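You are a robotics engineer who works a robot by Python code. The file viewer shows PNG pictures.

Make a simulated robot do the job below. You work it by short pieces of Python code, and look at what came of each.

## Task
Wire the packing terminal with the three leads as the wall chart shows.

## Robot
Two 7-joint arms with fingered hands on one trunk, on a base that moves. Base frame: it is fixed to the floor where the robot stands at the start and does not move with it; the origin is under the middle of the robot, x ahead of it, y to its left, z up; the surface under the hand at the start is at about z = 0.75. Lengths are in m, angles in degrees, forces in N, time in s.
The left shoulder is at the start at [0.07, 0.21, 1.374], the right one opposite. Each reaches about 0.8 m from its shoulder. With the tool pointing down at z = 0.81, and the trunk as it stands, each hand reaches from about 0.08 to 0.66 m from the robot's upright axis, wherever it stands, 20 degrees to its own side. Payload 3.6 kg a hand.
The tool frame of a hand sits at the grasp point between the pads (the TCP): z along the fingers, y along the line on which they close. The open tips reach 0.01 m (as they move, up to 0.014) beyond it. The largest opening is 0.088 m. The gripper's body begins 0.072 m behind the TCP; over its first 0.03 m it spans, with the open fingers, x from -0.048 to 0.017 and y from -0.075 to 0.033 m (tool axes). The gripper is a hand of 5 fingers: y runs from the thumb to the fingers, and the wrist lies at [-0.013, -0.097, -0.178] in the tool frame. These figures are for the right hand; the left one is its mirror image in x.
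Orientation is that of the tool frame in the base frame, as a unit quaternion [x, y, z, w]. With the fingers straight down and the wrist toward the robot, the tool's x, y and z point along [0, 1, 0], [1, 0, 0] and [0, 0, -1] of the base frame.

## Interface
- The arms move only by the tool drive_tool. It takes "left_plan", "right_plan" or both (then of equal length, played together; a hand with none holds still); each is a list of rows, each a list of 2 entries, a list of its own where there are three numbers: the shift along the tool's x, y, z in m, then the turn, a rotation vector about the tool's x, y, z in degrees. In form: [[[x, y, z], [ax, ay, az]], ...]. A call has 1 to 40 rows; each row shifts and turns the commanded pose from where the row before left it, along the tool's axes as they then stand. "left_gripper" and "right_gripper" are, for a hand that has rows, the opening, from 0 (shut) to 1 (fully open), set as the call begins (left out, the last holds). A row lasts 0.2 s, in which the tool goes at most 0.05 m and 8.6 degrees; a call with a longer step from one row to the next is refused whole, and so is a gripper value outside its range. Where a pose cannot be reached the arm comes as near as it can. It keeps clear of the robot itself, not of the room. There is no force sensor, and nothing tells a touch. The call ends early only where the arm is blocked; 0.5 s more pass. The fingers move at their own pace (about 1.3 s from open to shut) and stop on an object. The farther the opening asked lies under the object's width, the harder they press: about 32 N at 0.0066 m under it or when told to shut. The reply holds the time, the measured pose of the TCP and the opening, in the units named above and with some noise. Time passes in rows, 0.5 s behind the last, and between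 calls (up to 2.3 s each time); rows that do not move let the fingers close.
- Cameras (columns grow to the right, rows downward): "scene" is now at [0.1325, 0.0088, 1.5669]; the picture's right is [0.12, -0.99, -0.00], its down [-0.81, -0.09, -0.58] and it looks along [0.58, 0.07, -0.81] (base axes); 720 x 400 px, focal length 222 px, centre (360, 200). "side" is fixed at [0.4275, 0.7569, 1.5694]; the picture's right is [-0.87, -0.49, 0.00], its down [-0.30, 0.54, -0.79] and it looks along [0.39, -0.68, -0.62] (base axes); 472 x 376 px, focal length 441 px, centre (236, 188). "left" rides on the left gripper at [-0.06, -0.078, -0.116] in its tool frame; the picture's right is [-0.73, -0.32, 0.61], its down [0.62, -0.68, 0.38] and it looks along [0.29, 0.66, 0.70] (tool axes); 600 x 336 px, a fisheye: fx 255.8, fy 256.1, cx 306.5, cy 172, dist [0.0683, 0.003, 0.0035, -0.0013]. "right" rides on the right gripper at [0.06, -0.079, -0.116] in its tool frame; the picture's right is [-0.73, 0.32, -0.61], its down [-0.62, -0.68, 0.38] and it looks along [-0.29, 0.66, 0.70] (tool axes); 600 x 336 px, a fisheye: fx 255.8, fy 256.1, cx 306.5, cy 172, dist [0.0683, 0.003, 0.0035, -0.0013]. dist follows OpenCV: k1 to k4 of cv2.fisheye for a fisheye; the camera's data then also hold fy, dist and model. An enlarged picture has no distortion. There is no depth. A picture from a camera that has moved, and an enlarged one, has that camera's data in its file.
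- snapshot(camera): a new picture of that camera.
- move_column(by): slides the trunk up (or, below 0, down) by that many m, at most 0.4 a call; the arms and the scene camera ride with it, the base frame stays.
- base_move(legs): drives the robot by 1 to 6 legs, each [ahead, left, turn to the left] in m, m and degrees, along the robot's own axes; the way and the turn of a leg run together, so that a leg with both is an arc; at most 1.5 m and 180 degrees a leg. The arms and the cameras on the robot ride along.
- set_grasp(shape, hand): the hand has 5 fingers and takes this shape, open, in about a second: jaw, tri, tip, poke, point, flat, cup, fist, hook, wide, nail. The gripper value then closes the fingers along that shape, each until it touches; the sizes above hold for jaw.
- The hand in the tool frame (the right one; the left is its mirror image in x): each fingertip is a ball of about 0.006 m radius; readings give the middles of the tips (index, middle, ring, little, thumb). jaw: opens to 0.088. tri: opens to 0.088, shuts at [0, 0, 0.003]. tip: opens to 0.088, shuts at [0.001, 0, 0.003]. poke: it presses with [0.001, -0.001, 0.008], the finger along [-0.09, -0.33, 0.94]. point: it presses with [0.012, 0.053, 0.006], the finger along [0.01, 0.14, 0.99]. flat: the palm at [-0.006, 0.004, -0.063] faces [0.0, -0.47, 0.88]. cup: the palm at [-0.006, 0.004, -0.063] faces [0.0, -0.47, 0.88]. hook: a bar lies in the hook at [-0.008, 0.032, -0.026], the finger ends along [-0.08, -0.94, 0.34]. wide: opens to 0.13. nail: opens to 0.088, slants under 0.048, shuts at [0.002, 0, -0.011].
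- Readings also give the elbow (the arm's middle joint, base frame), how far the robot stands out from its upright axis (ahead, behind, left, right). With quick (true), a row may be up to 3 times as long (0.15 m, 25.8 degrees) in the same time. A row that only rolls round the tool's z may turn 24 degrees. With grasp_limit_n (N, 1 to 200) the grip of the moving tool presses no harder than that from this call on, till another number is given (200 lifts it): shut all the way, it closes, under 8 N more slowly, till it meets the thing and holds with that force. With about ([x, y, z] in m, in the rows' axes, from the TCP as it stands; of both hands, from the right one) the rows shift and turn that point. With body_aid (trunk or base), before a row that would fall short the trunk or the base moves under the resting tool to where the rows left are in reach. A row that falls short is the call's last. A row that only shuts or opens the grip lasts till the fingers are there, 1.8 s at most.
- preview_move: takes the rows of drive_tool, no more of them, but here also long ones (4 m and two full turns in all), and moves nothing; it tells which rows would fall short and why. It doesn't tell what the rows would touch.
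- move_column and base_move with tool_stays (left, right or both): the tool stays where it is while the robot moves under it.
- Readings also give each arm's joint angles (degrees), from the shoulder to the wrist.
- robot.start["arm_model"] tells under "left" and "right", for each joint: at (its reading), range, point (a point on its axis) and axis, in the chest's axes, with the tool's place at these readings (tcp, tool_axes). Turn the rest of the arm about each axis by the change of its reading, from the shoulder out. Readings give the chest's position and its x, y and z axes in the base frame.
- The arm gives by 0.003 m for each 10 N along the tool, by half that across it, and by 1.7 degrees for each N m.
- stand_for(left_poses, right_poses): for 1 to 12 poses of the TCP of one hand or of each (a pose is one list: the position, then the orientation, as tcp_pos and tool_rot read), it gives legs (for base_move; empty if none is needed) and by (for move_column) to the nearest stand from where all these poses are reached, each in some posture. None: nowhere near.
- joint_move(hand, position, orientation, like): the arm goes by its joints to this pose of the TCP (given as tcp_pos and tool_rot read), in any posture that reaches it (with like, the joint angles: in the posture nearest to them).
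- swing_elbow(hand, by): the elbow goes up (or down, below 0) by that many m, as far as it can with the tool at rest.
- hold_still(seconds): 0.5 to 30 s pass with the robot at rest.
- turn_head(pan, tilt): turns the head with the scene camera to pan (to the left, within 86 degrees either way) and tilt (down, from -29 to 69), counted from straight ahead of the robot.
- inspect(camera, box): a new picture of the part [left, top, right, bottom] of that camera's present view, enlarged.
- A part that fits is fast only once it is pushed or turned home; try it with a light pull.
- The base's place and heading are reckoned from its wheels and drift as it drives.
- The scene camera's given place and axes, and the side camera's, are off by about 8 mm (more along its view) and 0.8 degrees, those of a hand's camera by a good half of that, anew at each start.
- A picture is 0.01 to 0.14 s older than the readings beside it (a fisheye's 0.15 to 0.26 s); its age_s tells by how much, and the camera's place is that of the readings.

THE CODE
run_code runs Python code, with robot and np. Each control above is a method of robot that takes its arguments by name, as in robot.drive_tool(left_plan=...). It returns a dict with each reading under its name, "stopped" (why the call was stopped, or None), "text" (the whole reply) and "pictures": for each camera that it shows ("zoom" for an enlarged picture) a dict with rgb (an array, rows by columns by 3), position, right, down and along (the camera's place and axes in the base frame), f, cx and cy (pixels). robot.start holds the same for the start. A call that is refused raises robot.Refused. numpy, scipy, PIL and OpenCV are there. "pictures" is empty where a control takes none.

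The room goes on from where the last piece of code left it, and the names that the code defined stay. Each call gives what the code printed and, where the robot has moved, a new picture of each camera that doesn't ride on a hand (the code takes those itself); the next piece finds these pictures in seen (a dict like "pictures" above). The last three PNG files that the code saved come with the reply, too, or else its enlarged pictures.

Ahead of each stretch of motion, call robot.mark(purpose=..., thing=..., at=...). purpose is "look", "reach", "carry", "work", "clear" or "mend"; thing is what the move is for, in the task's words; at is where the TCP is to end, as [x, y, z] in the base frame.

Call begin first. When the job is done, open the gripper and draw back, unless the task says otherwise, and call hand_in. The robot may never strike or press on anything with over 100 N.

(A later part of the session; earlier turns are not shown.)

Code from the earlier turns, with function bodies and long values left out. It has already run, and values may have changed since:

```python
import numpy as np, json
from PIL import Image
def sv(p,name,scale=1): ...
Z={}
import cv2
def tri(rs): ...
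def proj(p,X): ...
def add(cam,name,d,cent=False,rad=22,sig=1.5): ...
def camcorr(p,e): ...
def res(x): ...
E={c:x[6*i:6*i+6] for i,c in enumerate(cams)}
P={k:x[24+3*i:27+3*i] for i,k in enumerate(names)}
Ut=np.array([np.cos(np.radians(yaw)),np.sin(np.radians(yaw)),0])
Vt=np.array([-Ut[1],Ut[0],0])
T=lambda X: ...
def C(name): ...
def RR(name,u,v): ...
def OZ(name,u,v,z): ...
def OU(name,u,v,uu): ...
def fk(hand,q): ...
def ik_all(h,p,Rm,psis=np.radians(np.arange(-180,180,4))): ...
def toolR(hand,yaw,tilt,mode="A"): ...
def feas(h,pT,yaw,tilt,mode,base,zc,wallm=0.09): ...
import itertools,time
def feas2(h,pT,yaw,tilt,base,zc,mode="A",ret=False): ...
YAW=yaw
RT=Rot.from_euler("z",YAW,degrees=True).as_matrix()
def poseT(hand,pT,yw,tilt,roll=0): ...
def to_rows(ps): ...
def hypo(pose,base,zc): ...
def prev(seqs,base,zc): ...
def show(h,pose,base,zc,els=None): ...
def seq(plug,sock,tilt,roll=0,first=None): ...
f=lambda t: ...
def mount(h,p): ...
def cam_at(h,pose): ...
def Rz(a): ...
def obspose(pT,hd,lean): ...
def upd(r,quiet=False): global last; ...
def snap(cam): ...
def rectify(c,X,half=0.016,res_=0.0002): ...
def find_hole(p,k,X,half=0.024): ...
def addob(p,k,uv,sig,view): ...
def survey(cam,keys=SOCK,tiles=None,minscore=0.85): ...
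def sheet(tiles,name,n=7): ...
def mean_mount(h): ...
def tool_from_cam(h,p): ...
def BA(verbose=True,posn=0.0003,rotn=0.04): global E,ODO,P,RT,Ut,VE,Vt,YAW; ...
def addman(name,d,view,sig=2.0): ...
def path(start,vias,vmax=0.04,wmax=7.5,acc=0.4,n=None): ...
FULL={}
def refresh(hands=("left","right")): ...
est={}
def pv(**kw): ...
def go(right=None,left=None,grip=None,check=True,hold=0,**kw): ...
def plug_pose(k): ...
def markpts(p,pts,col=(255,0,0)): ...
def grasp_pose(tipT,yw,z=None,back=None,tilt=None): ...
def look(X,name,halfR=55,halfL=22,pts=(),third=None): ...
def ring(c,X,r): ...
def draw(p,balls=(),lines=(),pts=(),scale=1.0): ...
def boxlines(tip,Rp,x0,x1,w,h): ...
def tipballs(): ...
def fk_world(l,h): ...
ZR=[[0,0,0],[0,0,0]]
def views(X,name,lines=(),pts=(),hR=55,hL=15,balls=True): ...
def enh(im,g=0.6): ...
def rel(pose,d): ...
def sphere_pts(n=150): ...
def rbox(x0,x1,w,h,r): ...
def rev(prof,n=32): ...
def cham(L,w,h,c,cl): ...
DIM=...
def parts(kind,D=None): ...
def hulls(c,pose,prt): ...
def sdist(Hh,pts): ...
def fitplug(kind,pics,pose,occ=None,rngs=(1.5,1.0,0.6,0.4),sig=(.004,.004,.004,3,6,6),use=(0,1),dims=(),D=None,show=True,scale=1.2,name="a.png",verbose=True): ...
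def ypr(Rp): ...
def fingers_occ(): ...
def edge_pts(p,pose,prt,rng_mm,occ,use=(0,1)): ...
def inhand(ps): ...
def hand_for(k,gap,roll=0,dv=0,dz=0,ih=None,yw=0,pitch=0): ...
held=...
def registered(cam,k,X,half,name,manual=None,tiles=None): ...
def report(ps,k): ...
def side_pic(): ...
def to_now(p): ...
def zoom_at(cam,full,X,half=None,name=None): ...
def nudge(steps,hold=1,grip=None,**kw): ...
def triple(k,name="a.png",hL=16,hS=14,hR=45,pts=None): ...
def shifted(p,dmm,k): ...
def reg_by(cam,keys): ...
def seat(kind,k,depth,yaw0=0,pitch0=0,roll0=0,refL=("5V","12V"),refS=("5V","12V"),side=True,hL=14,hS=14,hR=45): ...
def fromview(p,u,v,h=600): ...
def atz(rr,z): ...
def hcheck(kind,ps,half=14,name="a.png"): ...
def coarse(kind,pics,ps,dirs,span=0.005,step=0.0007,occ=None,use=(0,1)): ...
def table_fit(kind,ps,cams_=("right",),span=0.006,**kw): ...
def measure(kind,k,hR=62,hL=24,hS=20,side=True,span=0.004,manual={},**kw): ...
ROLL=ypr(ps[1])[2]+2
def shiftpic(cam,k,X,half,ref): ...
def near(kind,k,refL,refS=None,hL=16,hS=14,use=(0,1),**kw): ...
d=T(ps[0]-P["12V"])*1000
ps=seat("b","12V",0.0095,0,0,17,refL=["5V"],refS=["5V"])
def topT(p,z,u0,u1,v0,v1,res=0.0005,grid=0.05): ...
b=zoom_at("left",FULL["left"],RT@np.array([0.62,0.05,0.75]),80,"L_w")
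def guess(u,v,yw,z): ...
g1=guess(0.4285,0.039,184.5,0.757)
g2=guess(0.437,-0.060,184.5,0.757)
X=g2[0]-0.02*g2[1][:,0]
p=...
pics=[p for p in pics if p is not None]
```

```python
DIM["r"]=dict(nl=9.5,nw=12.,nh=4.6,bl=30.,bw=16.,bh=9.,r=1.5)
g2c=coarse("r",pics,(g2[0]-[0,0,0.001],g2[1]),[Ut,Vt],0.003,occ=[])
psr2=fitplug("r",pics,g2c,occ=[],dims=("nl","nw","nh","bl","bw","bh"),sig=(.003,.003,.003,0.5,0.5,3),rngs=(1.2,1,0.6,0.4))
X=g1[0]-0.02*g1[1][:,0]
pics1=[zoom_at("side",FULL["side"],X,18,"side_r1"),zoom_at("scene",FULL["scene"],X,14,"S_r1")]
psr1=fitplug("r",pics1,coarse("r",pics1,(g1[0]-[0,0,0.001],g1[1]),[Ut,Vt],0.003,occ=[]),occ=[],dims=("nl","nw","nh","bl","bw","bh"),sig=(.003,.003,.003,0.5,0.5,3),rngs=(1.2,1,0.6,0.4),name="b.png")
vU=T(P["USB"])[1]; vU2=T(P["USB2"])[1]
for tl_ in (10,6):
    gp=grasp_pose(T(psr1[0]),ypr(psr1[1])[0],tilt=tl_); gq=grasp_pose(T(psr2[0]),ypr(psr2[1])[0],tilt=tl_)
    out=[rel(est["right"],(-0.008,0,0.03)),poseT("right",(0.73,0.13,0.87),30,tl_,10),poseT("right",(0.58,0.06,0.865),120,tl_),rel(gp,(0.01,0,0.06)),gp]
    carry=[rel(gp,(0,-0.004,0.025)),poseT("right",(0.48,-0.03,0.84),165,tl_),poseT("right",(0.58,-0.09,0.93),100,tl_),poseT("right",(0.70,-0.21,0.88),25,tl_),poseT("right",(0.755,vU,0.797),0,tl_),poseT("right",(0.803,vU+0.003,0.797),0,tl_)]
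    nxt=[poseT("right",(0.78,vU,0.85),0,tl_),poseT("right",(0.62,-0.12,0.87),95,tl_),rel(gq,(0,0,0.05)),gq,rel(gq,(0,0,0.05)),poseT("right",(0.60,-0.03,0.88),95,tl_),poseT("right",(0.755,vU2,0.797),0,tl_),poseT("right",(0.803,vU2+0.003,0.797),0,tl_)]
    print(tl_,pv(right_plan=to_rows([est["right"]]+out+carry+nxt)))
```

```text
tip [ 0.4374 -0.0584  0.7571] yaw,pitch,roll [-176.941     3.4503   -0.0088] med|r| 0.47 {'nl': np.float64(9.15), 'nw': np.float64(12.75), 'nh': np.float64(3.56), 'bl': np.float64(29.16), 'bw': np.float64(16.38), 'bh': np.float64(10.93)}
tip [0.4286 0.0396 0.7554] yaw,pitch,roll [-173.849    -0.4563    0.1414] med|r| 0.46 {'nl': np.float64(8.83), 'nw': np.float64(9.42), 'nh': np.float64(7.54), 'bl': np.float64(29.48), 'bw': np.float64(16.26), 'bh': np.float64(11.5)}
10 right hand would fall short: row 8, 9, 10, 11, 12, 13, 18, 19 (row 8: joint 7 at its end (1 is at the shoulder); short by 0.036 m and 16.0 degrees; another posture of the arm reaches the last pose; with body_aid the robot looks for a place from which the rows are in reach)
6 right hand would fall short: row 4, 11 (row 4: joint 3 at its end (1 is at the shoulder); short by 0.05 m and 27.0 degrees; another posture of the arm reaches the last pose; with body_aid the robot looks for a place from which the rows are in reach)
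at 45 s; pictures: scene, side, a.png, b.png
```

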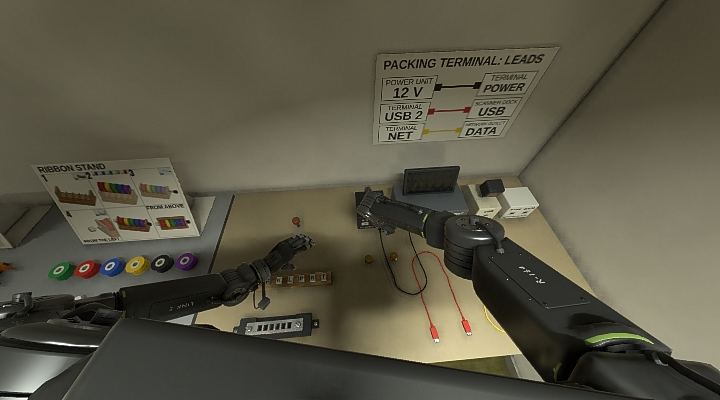

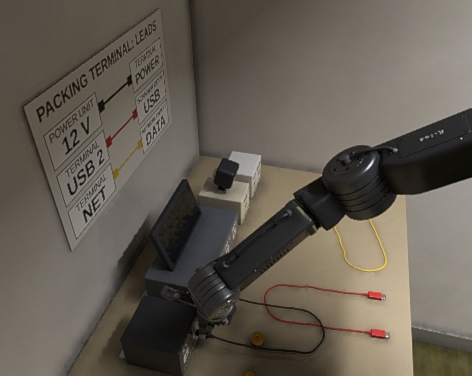

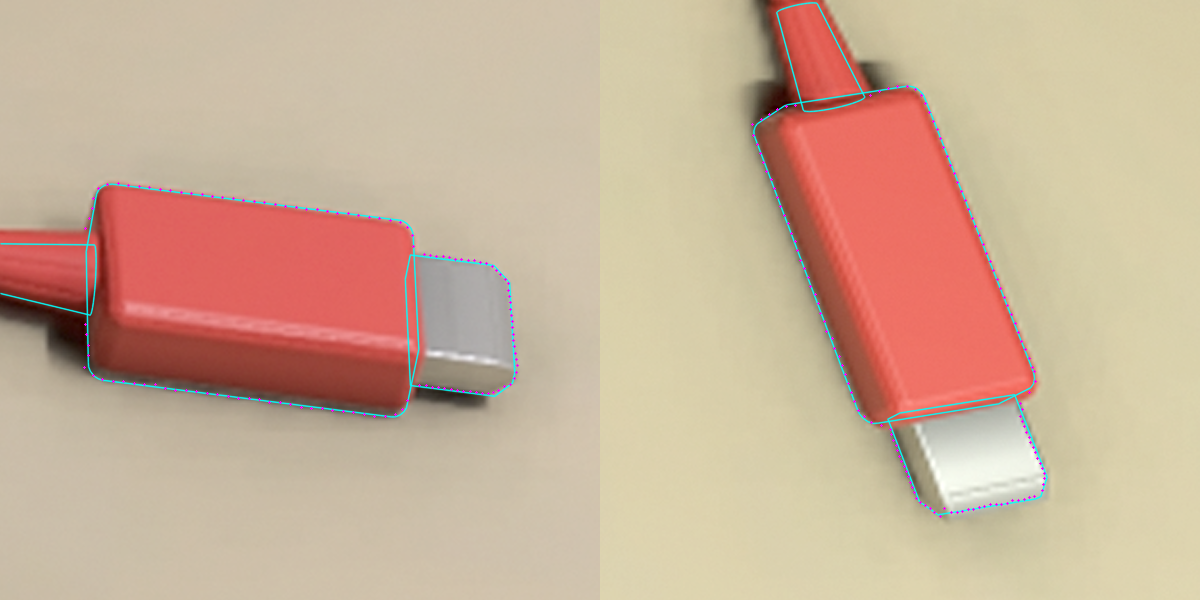

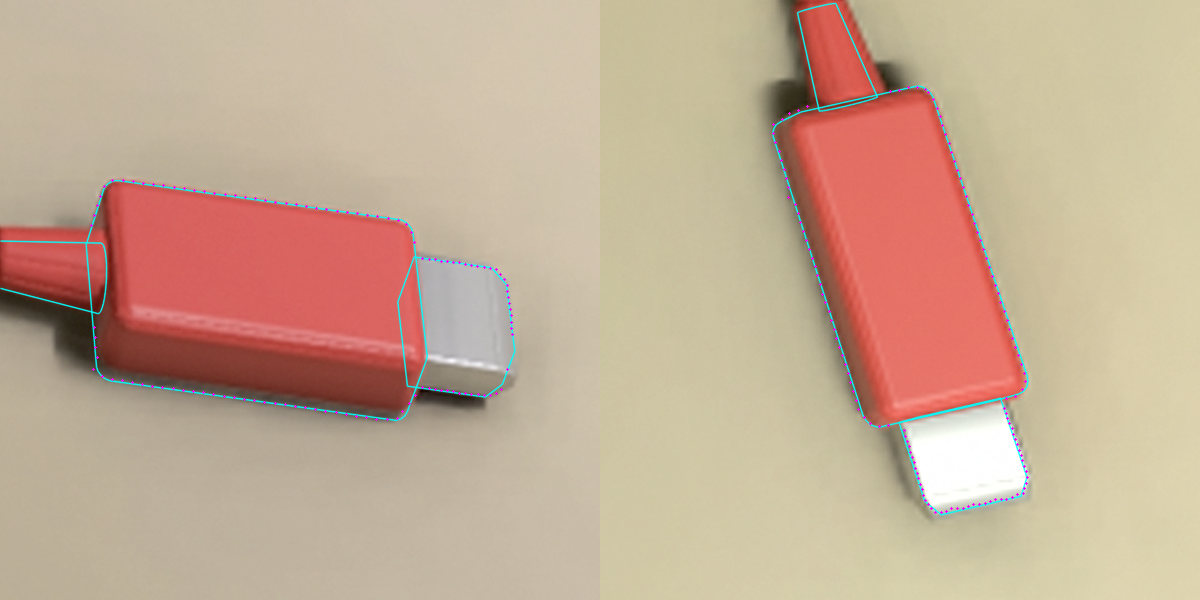

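```python
DIM["r"]=dict(nl=9.2,nw=12.,nh=4.6,bl=29.6,bw=16.,bh=10.,r=1.5)
tl_=9
gp=grasp_pose(T(psr1[0]),185,tilt=tl_); gq=grasp_pose(T(psr2[0]),184,tilt=tl_)
def dense(vias,maxn=40):
    for vm,wm in ((0.05,8),(0.08,14),(0.12,22),(0.2,35)):
        pl=path(est["right"],vias,vmax=vm,wmax=wm,acc=1.3)
        if len(pl)-1<=maxn: return to_rows(pl)
outs={"A":[poseT("right",(0.72,0.12,0.88),30,tl_,10),poseT("right",(0.58,0.02,0.93),100,tl_),poseT("right",(0.49,0.03,0.88),160,tl_)],
"B":[poseT("right",(0.72,0.10,0.88),35,tl_,10),poseT("right",(0.62,0.08,0.94),90,tl_),poseT("right",(0.50,0.05,0.90),150,tl_)],
"C":[poseT("right",(0.72,0.08,0.87),25,tl_,10),poseT("right",(0.58,-0.03,0.88),70,tl_),poseT("right",(0.48,0.01,0.86),140,tl_)],
"D":[poseT("right",(0.73,0.14,0.88),50,tl_,10),poseT("right",(0.64,0.12,0.92),110,tl_),poseT("right",(0.52,0.07,0.88),160,tl_)]}
carries={"1":[rel(gp,(0,-0.004,0.025)),poseT("right",(0.48,-0.03,0.84),165,tl_),poseT("right",(0.58,-0.09,0.93),100,tl_),poseT("right",(0.70,-0.21,0.88),25,tl_)],
"2":[rel(gp,(0,-0.004,0.025)),poseT("right",(0.48,-0.02,0.85),155,tl_),poseT("right",(0.57,-0.05,0.92),85,tl_),poseT("right",(0.69,-0.19,0.88),15,tl_)]}
fin=[poseT("right",(0.755,vU,0.797),0,tl_),poseT("right",(0.803,vU+0.003,0.797),0,tl_)]
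for ko,o in outs.items():
    for kc,c in carries.items():
        v=[rel(est["right"],(-0.008,0,0.03))]+o+[rel(gp,(0,0,0.05)),gp]+c+fin
        rows=dense(v); print(ko,kc,len(rows),pv(right_plan=rows)[:200])
```

```text
A 1 29 right hand would fall short: row 29 (row 29: the arm is stretched; short by 0.011 m and 1.0 degrees; the last pose is in reach with the trunk moved by -0.15 m; with body_aid the robot looks for a plac
A 2 30 right hand would fall short: row 30 (row 30: the arm is stretched; short by 0.013 m and 0.0 degrees; the last pose is in reach with the trunk moved by -0.15 m; with body_aid the robot looks for a plac
B 1 29 right hand would fall short: row 29 (row 29: the arm is stretched; short by 0.01 m and 1.0 degrees; the last pose is in reach with the trunk moved by -0.15 m; with body_aid the robot looks for a place
B 2 30 right hand would fall short: row 30 (row 30: the arm is stretched; short by 0.013 m and 0.0 degrees; the last pose is in reach with the trunk moved by -0.15 m; with body_aid the robot looks for a plac
C 1 29 right hand would fall short: row 12, 29 (row 12: joint 3 at its end (1 is at the shoulder); short by 0.013 m and 12.0 degrees; the last pose is in reach with the trunk moved by -0.15 m; with body_aid 
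C 2 30 right hand would fall short: row 30 (row 30: the arm is stretched; short by 0.012 m and 0.0 degrees; the last pose is in reach with the trunk moved by -0.15 m; with body_aid the robot looks for a plac
D 1 29 right hand would fall short: row 29 (row 29: the arm is stretched; short by 0.01 m and 1.0 degrees; the last pose is in reach with the trunk moved by -0.15 m; with body_aid the robot looks for a place
D 2 30 right hand would fall short: row 30 (row 30: the arm is stretched; short by 0.013 m and 0.0 degrees; the last pose is in reach with the trunk moved by -0.15 m; with body_aid the robot looks for a plac
at 45 s; pictures: scene, side
```

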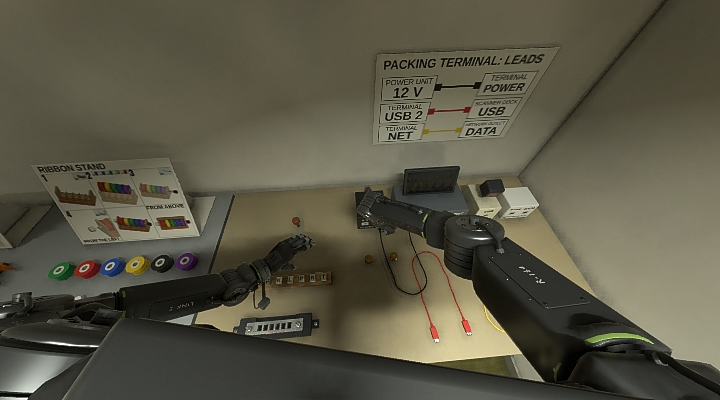

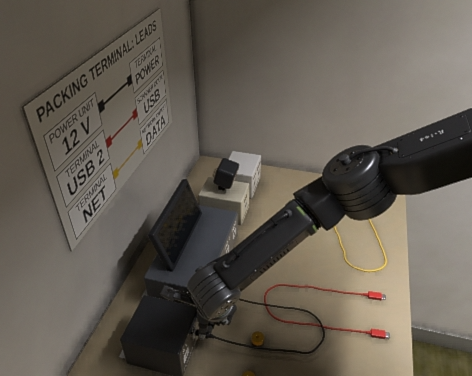

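```python
def stand_now():
    x,y,hd=last["robot x, y, heading"]; return np.array([x,y,last["chest position"][2]]),hd
def hypo2(pose,base,zc):
    o,hd=stand_now(); Rb=Rz(YAW+base[2]); ob=RT@np.array([base[0],base[1],zc]); M=Rz(hd)@Rb.T
    return M@(pose[0]-ob)+o,M@pose[1]
o,hd=stand_now(); print(T(o),hd-YAW)
vN=T(P["NET"])[1]; vD=T(P["DATA"])[1]
gy1=poseT("right",(0.596,-0.345,0.762),-71,10); gy2=poseT("right",(0.502,-0.376,0.762),-71,10)
def ins(v,t=tl_): return [poseT("right",(0.75,v,0.797),0,t),poseT("right",(0.805,v+0.003,0.797),0,t),poseT("right",(0.78,v,0.85),0,t)]
redseq=[poseT("right",(0.56,0.02,0.93),110,tl_),rel(gp,(0,0,0.06)),gp]+carries["2"]+ins(vU)+[poseT("right",(0.60,-0.10,0.90),95,tl_),rel(gq,(0,0,0.05)),gq,rel(gq,(0,0,0.05)),poseT("right",(0.60,-0.05,0.89),90,tl_)]+ins(vU2)
yelseq=[poseT("right",(0.58,0.02,0.93),90,tl_),poseT("right",(0.74,-0.12,0.87),0,10),rel(gy1,(0,0,0.06)),gy1,rel(gy1,(0,0,0.04)),poseT("right",(0.68,-0.24,0.84),-30,10)]+ins(vN,10)+[rel(gy2,(0,0,0.06)),gy2,rel(gy2,(0,0,0.04)),poseT("right",(0.65,-0.38,0.84),-30,10)]+ins(vD,10)
pre=[rel(est["right"],(-0.008,0,0.03))]+outs["A"][:2]
f=lambda t:"OK" if t.startswith("every") else t[29:120]
for bu,bv,bh,zc in itertools.product((0.31,0.33),(0.20,0.24),(2,12),(1.30,1.33)):
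    base=(bu,bv,bh); res_=[]
    for s in (redseq,yelseq):
        try: res_.append(f(pv(right_plan=to_rows([est["right"]]+pre+[hypo2(p,base,zc) for p in s]))))
        except robot.Refused as e: res_.append(str(e)[:80])
    print(base,zc,"| R",res_[0],"| Y",res_[1])
```

```text
[0.274  0.27   1.3146] -11.911601138654763
(0.31, 0.2, 2) 1.3 | R row 4, 5, 9, 18, 19, 20, 21 (row 4: joint 4 at its end (1 is at the shoulder); short by 0.0 | Y row 4, 5, 6, 7, 8, 9, 10, 13, 14, 15, 16 (row 4: joint 4 at its end (1 is at the shoulder);
(0.31, 0.2, 2) 1.33 | R row 19, 20, 21 (row 19: the arm would meet the robot's body; short by 0.15 m and 77.0 degre | Y row 6, 7, 8, 9 (row 6: the arm would meet the robot's body; short by 0.264 m and 69.0 degre
(0.31, 0.2, 12) 1.3 | R row 4, 5, 9, 10, 15, 16, 17, 18, 21 (row 4: joint 4 at its end (1 is at the shoulder); shor | Y row 4, 5, 6, 7, 8, 9, 10, 13 (row 4: joint 4 at its end (1 is at the shoulder); short by 0.
(0.31, 0.2, 12) 1.33 | R row 19, 21 (row 19: joint 6, 7 at its end (1 is at the shoulder); short by 0.015 m and 8.0  | Y row 4, 6, 7 (row 4: joint 4 at its end (1 is at the shoulder); short by 0.034 m and 9.0 deg
(0.31, 0.24, 2) 1.3 | R row 4, 10, 11, 12, 13, 14, 15, 19, 20, 21 (row 4: joint 4 at its end (1 is at the shoulder) | Y row 4, 5, 6 (row 4: joint 4 at its end (1 is at the shoulder); short by 0.031 m and 7.0 deg
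(0.31, 0.24, 2) 1.33 | R row 10, 11, 12, 13, 14 (row 10: joint 5 at its end (1 is at the shoulder); short by 0.135 m | Y row 6, 18 (row 6: joint 6, 7 at its end (1 is at the shoulder); short by 0.149 m and 40.0 d
(0.31, 0.24, 12) 1.3 | R row 4, 5, 10, 11, 12, 13, 14, 19, 20, 21 (row 4: joint 4 at its end (1 is at the shoulder); | Y row 4, 5 (row 4: joint 4 at its end (1 is at the shoulder); short by 0.075 m and 15.0 degre
(0.31, 0.24, 12) 1.33 | R row 8, 10, 11, 12, 13, 14, 19, 20, 21 (row 8: joint 1 at its end (1 is at the shoulder); sh | Y row 18 (row 18: the arm is stretched; short by 0.016 m and 0.0 degrees; another posture of 
(0.33, 0.2, 2) 1.3 | R row 4, 5, 9, 10, 19, 21 (row 4: joint 4 at its end (1 is at the shoulder); short by 0.052 m | Y row 4, 5, 6, 7, 8, 9, 10, 13, 14, 15, 16 (row 4: joint 4 at its end (1 is at the shoulder);
(0.33, 0.2, 2) 1.33 | R row 15, 16, 17, 18, 19, 21 (row 15: joint 3, 7 at its end (1 is at the shoulder); short by  | Y row 4, 6, 7, 8, 9 (row 4: joint 4 at its end (1 is at the shoulder); short by 0.013 m and 3
(0.33, 0.2, 12) 1.3 | R row 4, 5, 9, 10, 15, 16, 17, 18, 19, 21 (row 4: joint 4 at its end (1 is at the shoulder);  | Y row 4, 5, 6, 7, 8, 9, 10, 13, 14 (row 4: joint 4 at its end (1 is at the shoulder); short b
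(0.33, 0.2, 12) 1.33 | R row 4, 21 (row 4: joint 4 at its end (1 is at the shoulder); short by 0.051 m and 4.0 degre | Y row 4, 5, 6, 7, 8, 9 (row 4: joint 4 at its end (1 is at the shoulder); short by 0.056 m an
(0.33, 0.24, 2) 1.3 | R row 4, 5, 10, 11, 12, 13, 14, 19, 20, 21 (row 4: joint 4 at its end (1 is at the shoulder); | Y row 4, 5, 6, 9, 13 (row 4: joint 4 at its end (1 is at the shoulder); short by 0.048 m and 
(0.33, 0.24, 2) 1.33 | R row 9 (row 9: the arm can't take that pose from this posture; short by 0.109 m and 64.0 deg | Y row 6, 18 (row 6: joint 6, 7 at its end (1 is at the shoulder); short by 0.211 m and 55.0 d
(0.33, 0.24, 12) 1.3 | R row 4, 5, 10, 11, 12, 13, 14, 19, 21 (row 4: joint 4 at its end (1 is at the shoulder); sho | Y row 4, 5, 6 (row 4: joint 4 at its end (1 is at the shoulder); short by 0.092 m and 18.0 de
(0.33, 0.24, 12) 1.33 | R row 15, 17 (row 15: joint 7 at its end (1 is at the shoulder); short by 0.056 m and 31.0 de | Y row 4 (row 4: joint 4 at its end (1 is at the shoulder); short by 0.044 m and 9.0 degrees;
at 45 s; pictures: scene, side
```

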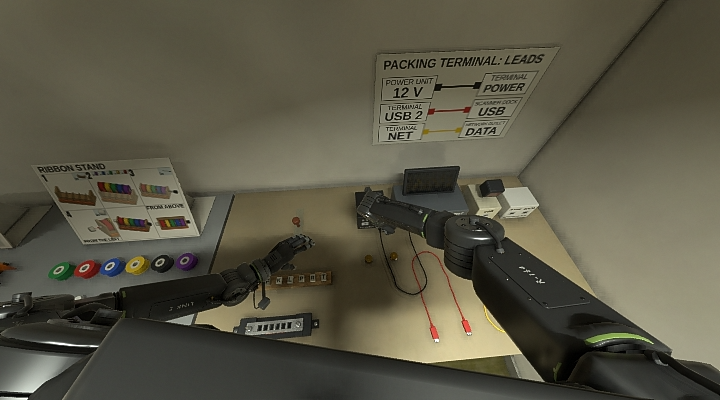

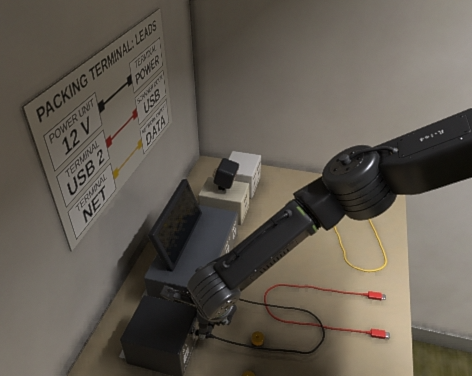

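```python
redseq=[poseT("right",(0.49,0.03,0.87),160,tl_),rel(gp,(0,0,0.05)),gp]+carries["2"]+ins(vU)+[poseT("right",(0.60,-0.10,0.89),95,tl_),rel(gq,(0,0,0.05)),gq,rel(gq,(0,0,0.05)),poseT("right",(0.60,-0.05,0.88),90,tl_)]+ins(vU2)
pre=[rel(est["right"],(-0.008,0,0.03))]+outs["A"][:2]
for base,zc in (((0.274,0.27,-11.9),1.285),((0.274,0.27,-11.9),1.27),((0.274,0.27,-11.9),1.25),((0.274,0.27,-4),1.31),((0.274,0.27,2),1.31)):
    print(base,zc,f(pv(right_plan=to_rows([est["right"]]+pre+[hypo2(p,base,zc) for p in redseq]))))
```

```text
(0.274, 0.27, -11.9) 1.285 OK
(0.274, 0.27, -11.9) 1.27 OK
(0.274, 0.27, -11.9) 1.25 OK
(0.274, 0.27, -4) 1.31 row 15 (row 15: joint 3 at its end (1 is at the shoulder); short by 0.122 m and 68.0 degree
(0.274, 0.27, 2) 1.31 row 10, 11, 12, 13, 14, 15 (row 10: joint 1, 5 at its end (1 is at the shoulder); short by
at 45 s; pictures: scene, side
```

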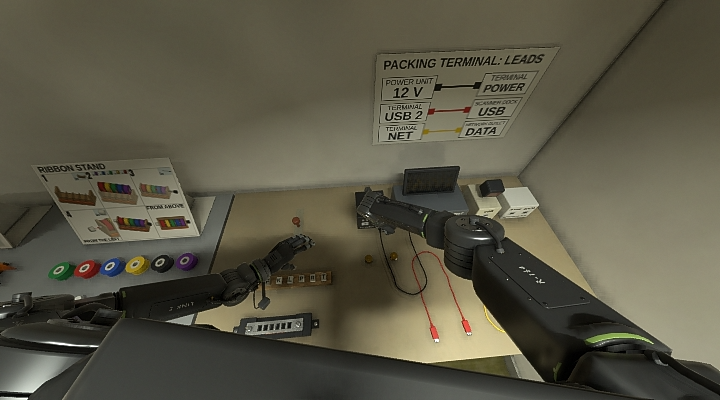

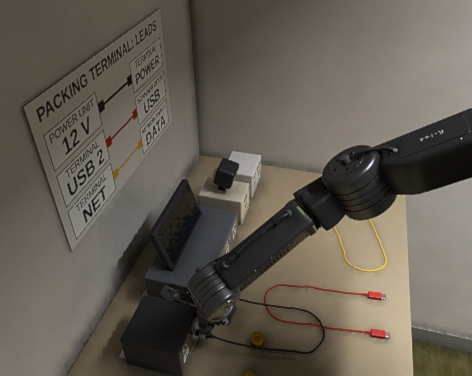

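```python
robot.mark(purpose="clear",thing="black plug in 12 V",at=rel(est["right"],(-0.008,0,0.03))[0].tolist())
r=upd(robot.drive_tool(right_plan=[ZR],right_gripper=0.36)); refresh()
TILT=9; gp=grasp_pose(T(psr1[0]),185,z=0.7612,back=0.028)
robot.mark(purpose="reach",thing="red lead's first plug",at=gp[0].tolist())
r=go(right=[rel(est["right"],(-0.008,0,0.03))]+outs["A"]+[rel(gp,(0,0,0.069))])
if r:
    r=upd(robot.move_column(by=-0.05,tool_stays="left")); refresh()
    print(T(est["right"][0]-gp[0])*1000)
    ps=table_fit("r",(np.r_[psr1[0][:2],0.7556],RT@Rz(185)),sig=(.003,.003,.0003,0.5,0.5,4),rngs=(1.2,0.8,0.6,0.4)); hcheck("r",ps,name="b.png")
```

```text
t 47.0 stopped None | R [0.793  0.1565 0.7931] w 0.0315 [55.4, -3.0, -99.1, 44.2, 47.6, -71.6, 146.9] | L [0.6796 0.419  0.8513] chest [0.205, 0.33, 1.3146]
t 53.0 stopped None | R [0.4565 0.0434 0.8311] w 0.0317 [62.0, 58.4, -122.7, 111.1, 101.2, -30.5, -73.9] | L [0.6803 0.4183 0.8512] chest [0.2041, 0.329, 1.3143]
right rows 28 err mm (table axes) [-0.7563  2.2416 -0.0287] deg [ 0.1456 -0.0015  0.0695]
t 54.4 stopped None | R [0.4556 0.0422 0.781 ] w 0.0317 [61.9, 58.4, -122.7, 111.0, 101.4, -30.5, -74.0] | L [0.6803 0.4188 0.8514] chest [0.205, 0.3288, 1.2644]
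[-1.8552  2.1715 20.3275]
tip [0.4247 0.0406 0.7558] yaw,pitch,roll [-174.5205    0.009     0.1865] med|r| 0.72 {}
at 54 s; pictures: scene, side, a.png, b.png
```

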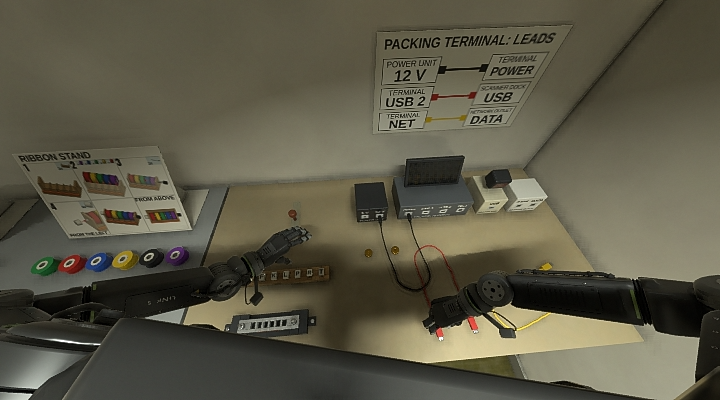

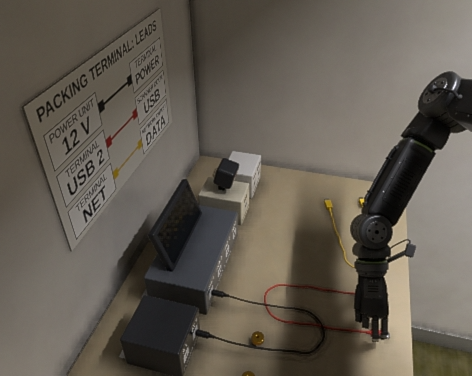

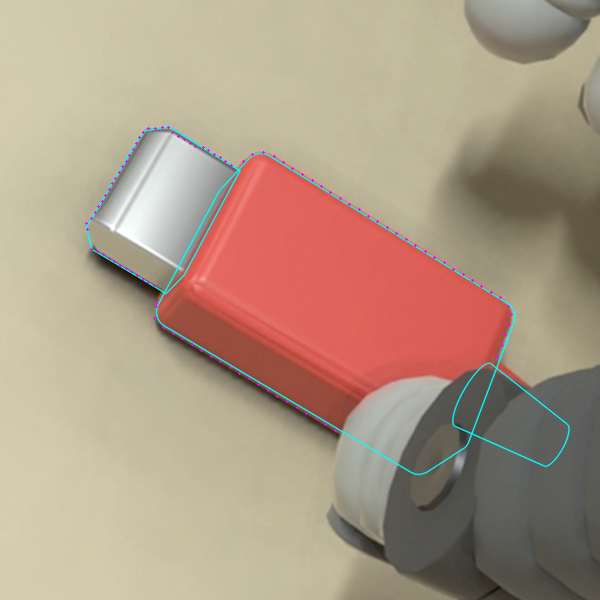

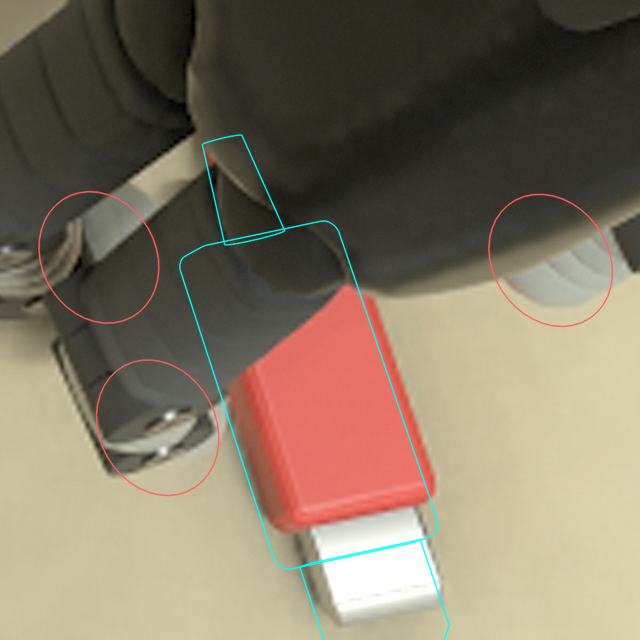

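```python
def hcheck(kind,ps,name="a.png",cams_=(("left",14),("side",20),("scene",14))):
    X=(ps[0]-0.025*ps[1][:,0]+est["right"][0])/2; ims=[]
    for cam,hf in cams_:
        p=zoom_at(cam,FULL[cam],X,hf,cam+"_h")
        if p is None: continue
        sc=600/p["rgb"].shape[0]; im=enh(draw(p,tipballs(),scale=sc),0.7)
        for h in hulls(camcorr(p,E[p["cam"]]),ps,parts(kind)): cv2.polylines(im,[np.round(((h+.5)*sc-.5)*16).astype(np.int32)],True,(0,255,255),1,cv2.LINE_AA,4)
        ims.append(im[:,max(0,im.shape[1]//2-300):im.shape[1]//2+300])
    Image.fromarray(np.hstack(ims)).save(name)
hcheck("r",ps)
# plug in the right camera with z free, and in the fixed cameras
ps_f=fitplug("r",[Z["right_tf"]],ps,sig=(.003,.003,.004,0.5,0.5,4),rngs=(0.8,0.6,0.4),show=False)
```

```text
tip [0.4247 0.0401 0.7569] yaw,pitch,roll [-174.6665    0.187     0.4234] med|r| 0.63 {}
at 54 s; pictures: a.png
```

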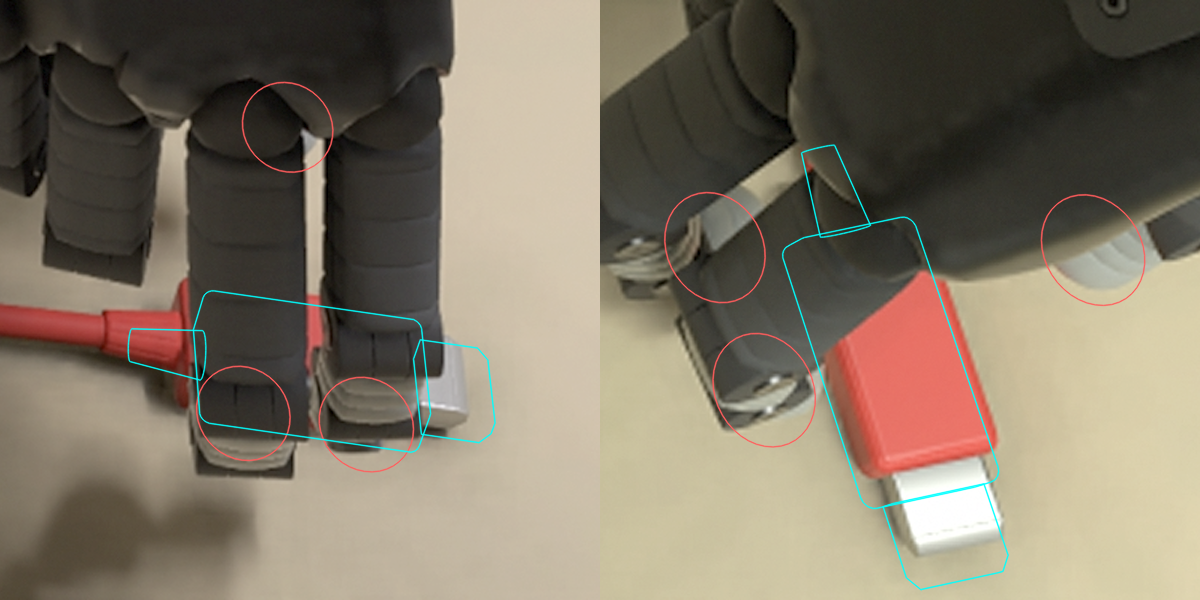

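```python
gp=grasp_pose(T(ps[0]),185.4,z=0.7604,back=0.029)
robot.mark(purpose="reach",thing="red lead's first plug",at=gp[0].tolist())
r=go(right=[gp],vmax=0.012,hold=1)
ps=table_fit("r",ps,sig=(.003,.003,.0003,0.5,0.5,4),rngs=(1.2,0.8,0.6,0.4)); print(inhand(ps)[0]*1000); hcheck("r",ps,name="b.png")
```

```text
t 55.7 stopped None | R [0.4545 0.0421 0.7622] w 0.032 [58.5, 56.3, -121.5, 106.8, 103.5, -29.8, -77.8] | L [0.6801 0.4188 0.8511] chest [0.2046, 0.329, 1.2645]
right rows 4 err mm (table axes) [1.3114 0.5462 0.9074] deg [0.1601 0.0425 0.0542]
tip [0.4267 0.0406 0.756 ] yaw,pitch,roll [-174.3252    0.395    -0.0726] med|r| 0.64 {}
[27.2176 -0.667   9.6402]
at 56 s; pictures: scene, side, a.png, b.png
```

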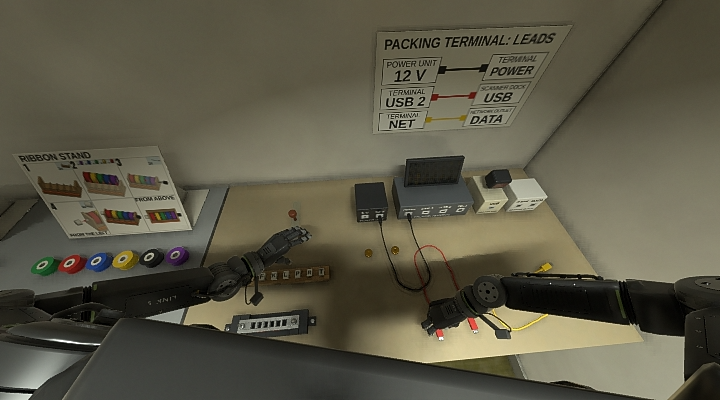

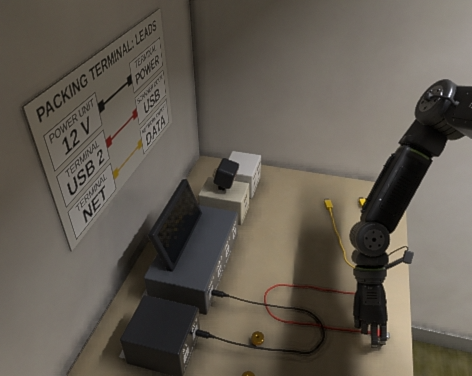

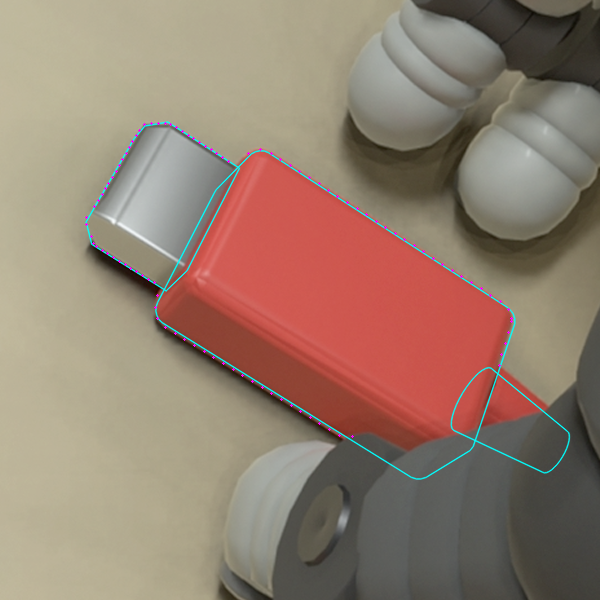

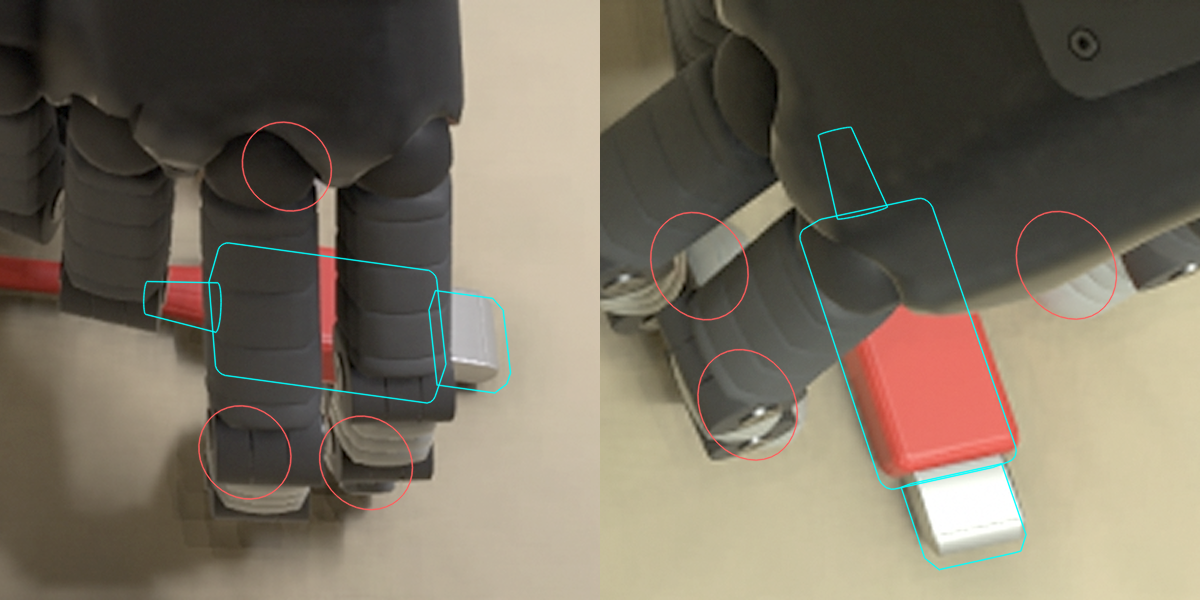

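```python
r=nudge([(0,0,-1.0)],hold=3,grip=0.0)
ps=table_fit("r",ps,sig=(.003,.003,.0005,2,1.5,4),rngs=(1.2,0.8,0.6,0.4)); IH=inhand(ps); print(IH[0]*1000,IH[1][:,0])
end=hand_for("USB",0.03,0); eT=T(end[0]); print(eT)
g_=est["right"]
car=[rel(g_,(0,-0.004,0.025)),poseT("right",(0.48,-0.025,0.85),157,TILT),poseT("right",(0.57,-0.06,0.93),88,TILT),poseT("right",(0.68,-0.19,0.89),18,TILT),poseT("right",(0.735,eT[1]+0.006,0.815),2,TILT),end]
pl=path(est["right"],car+[hand_for("USB",-0.02,0,dv=0.003)],vmax=0.04,wmax=8); print(len(pl),pv(right_plan=to_rows(pl)))
```

```text
t 57.0 stopped None | R [0.4546 0.0428 0.7612] w 0.015 [58.4, 56.2, -121.3, 106.7, 103.5, -29.7, -77.8] | L [0.6794 0.4187 0.8505] chest [0.2046, 0.3293, 1.2645]
asked [ 0.  0. -1.] moved [ 0.2249  1.201  -0.3255] [[0.008, 0.0106, 0.0034], [-0.0066, 0.0098, 0.0024]] [-0.0007, -0.0173, 0.0033]
tip [0.4268 0.039  0.7563] yaw,pitch,roll [-169.3294    0.4954    0.3808] med|r| 0.68 {}
[27.6207 -3.4889  9.1858] [ 0.9844 -0.0932  0.1491]
[ 0.7527 -0.2486  0.7966]
30 every row is in reach
at 57 s; pictures: scene, side, a.png
```

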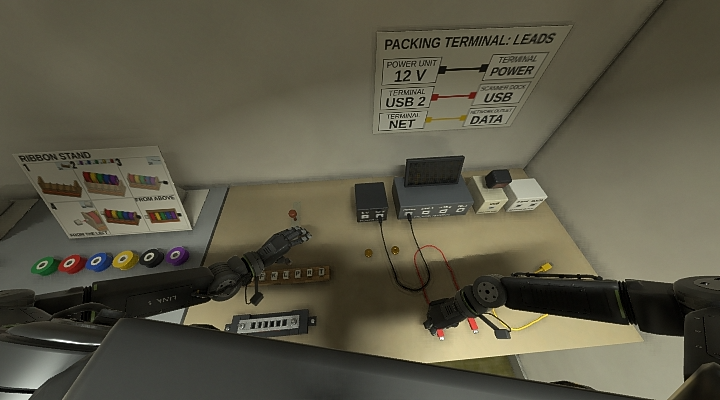

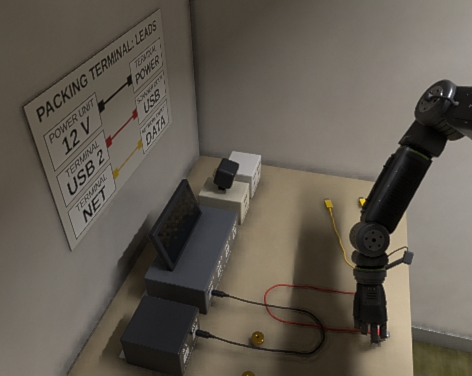

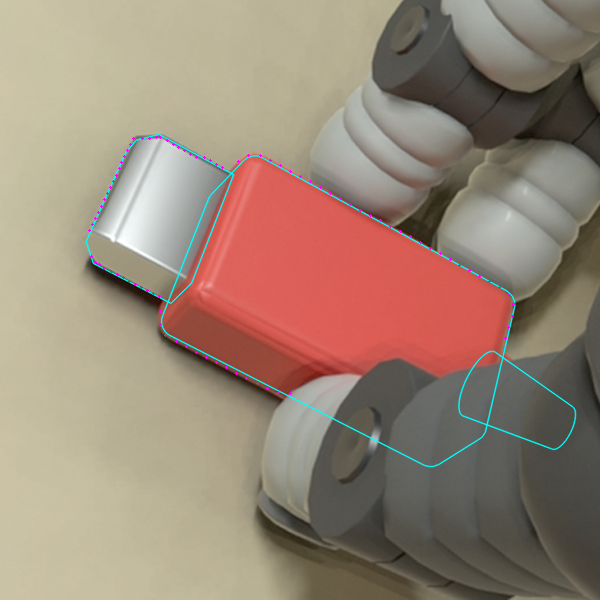

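```python
robot.mark(purpose="carry",thing="red lead's first plug to the scanner dock's USB socket",at=end[0].tolist())
r=go(right=[rel(g_,(0,-0.002,0.012))]+car[1:3],vmax=0.03,acc=0.25)
print(r["right_fingertips"])
Image.fromarray(np.hstack([enh(FULL["right"]["rgb"],0.7),enh(FULL["left"]["rgb"],0.7)])).save("b.png")
FULL["side"]=to_now(snap("side"))
p=robot.inspect(camera="side",box=[200,190,430,376])["pictures"]["zoom"]; sv(p,"a.png",1.8)
```

```text
t 61.9 stopped None | R [ 0.5713 -0.0608  0.927 ] w 0.0089 [69.2, 87.5, -108.6, 134.9, 24.1, -36.0, 71.2] | L [0.6794 0.4182 0.8506] chest [0.2046, 0.3284, 1.2645]
right rows 18 err mm (table axes) [ 1.5239 -0.283  -2.1568] deg [-0.2675 -0.2582  0.301 ]
[[0.0084, 0.0106, 0.0036], [-0.0066, 0.0098, 0.0024], [-0.0212, -0.0041, -0.0547], [-0.0313, -0.0034, -0.0591], [0.0014, -0.0144, 0.0019]]
at 63 s; pictures: scene, side, b.png, a.png
```

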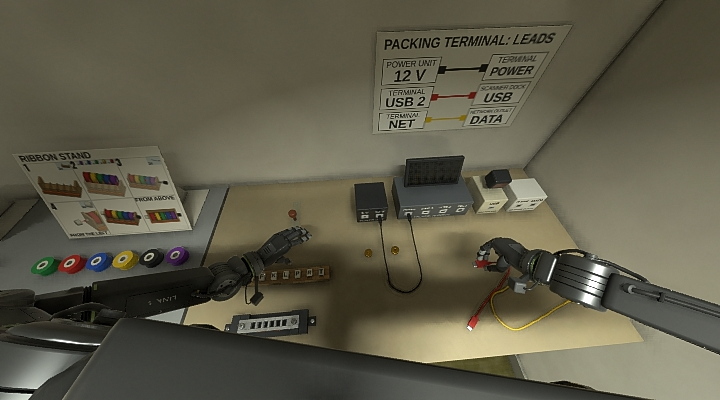

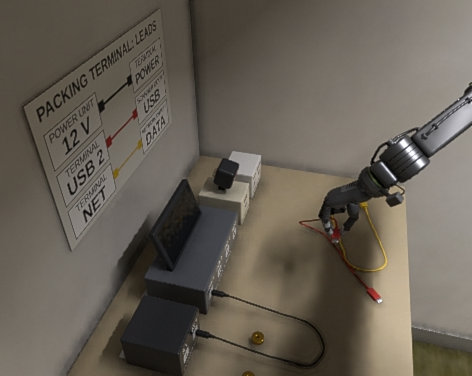

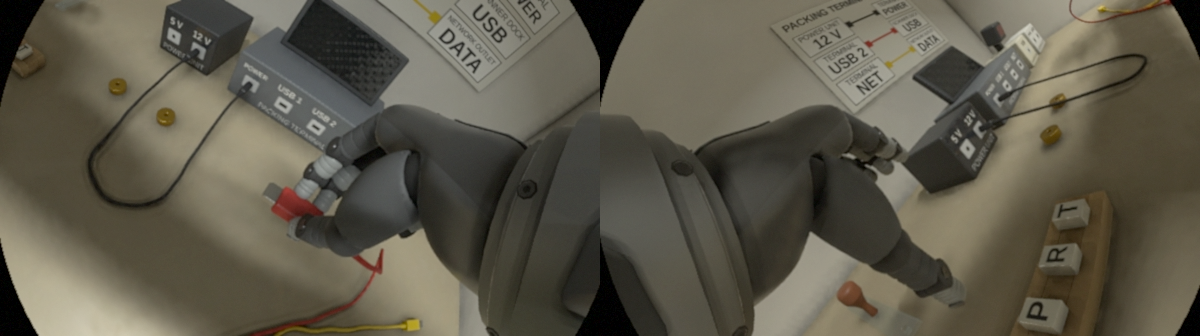

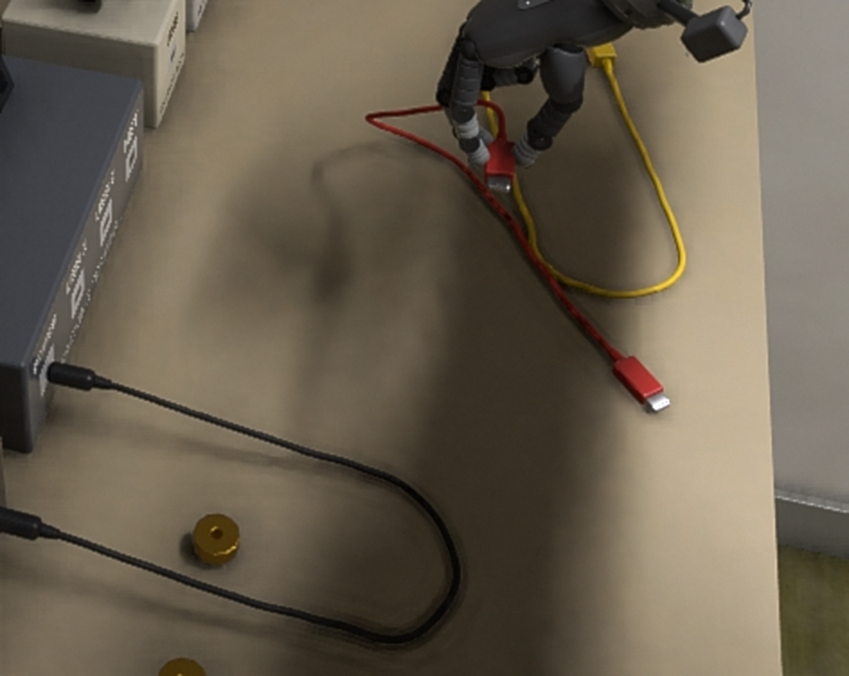

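```python
a=zoom_at("right",FULL["right"],held()[0]-0.02*held()[1][:,0],55,"R_m")
h=coarse("r",[a],held(),[est["right"][1][:,0],est["right"][1][:,1]],0.003)
ps=fitplug("r",[a],h,sig=(.002,.002,.001,3,2,4),show=False); IH=inhand(ps); print(IH[0]*1000,IH[1][:,0])
end=hand_for("USB",0.032,0); eT=T(end[0])
car=[poseT("right",(0.68,-0.14,0.93),30,TILT),poseT("right",(0.735,eT[1]+0.02,0.85),4,TILT),rel(end,(-0.006,0.002,0.012)),end]
print(pv(right_plan=to_rows(path(est["right"],car+[hand_for("USB",-0.02,0,dv=0.003)]))))
r=go(right=car,vmax=0.035,hold=1)
if r:
    print(r["right_fingertips"]); ps,pics=measure("r","USB",hL=14,hS=18)
```

```text
tip [ 0.5662 -0.0317  0.9243] yaw,pitch,roll [98.908  -0.7517  1.2694] med|r| 0.56 {}
[27.5226 -6.1566  7.7848] [ 0.9697 -0.1841  0.1608]
every row is in reach
t 67.9 stopped None | R [ 0.7479 -0.2496  0.7943] w 0.0 [58.6, 37.4, -93.9, 55.1, 39.1, -69.5, 132.7] | L [0.6793 0.4185 0.8505] chest [0.2051, 0.3289, 1.2673]
right rows 17 err mm (table axes) [-1.348  -1.7812 -0.2833] deg [-0.0715 -0.0082  0.1419]
[[0.0058, -0.0018, 0.0016], [-0.0086, -0.0104, -0.0048], [-0.0212, -0.0041, -0.0547], [-0.0313, -0.0034, -0.0591], [-0.0002, 0.0081, -0.0042]]
right socket not found 0.42999437
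left socket score 0.85 area 0.95 shift mm [0.2151 3.4089]
side socket score 0.77 area 0.89 shift mm [-0.4547  0.6413]
tip [ 0.774  -0.2492  0.7878] yaw,pitch,roll [7.1578 6.626  3.694 ] med|r| 0.83 {}
tip vs USB: gap 37.6 mm, left -1.35, up -3.90; yaw,pitch,roll [7.2 6.6 3.7]
at 68 s; pictures: scene, side, a.png, b.png
```

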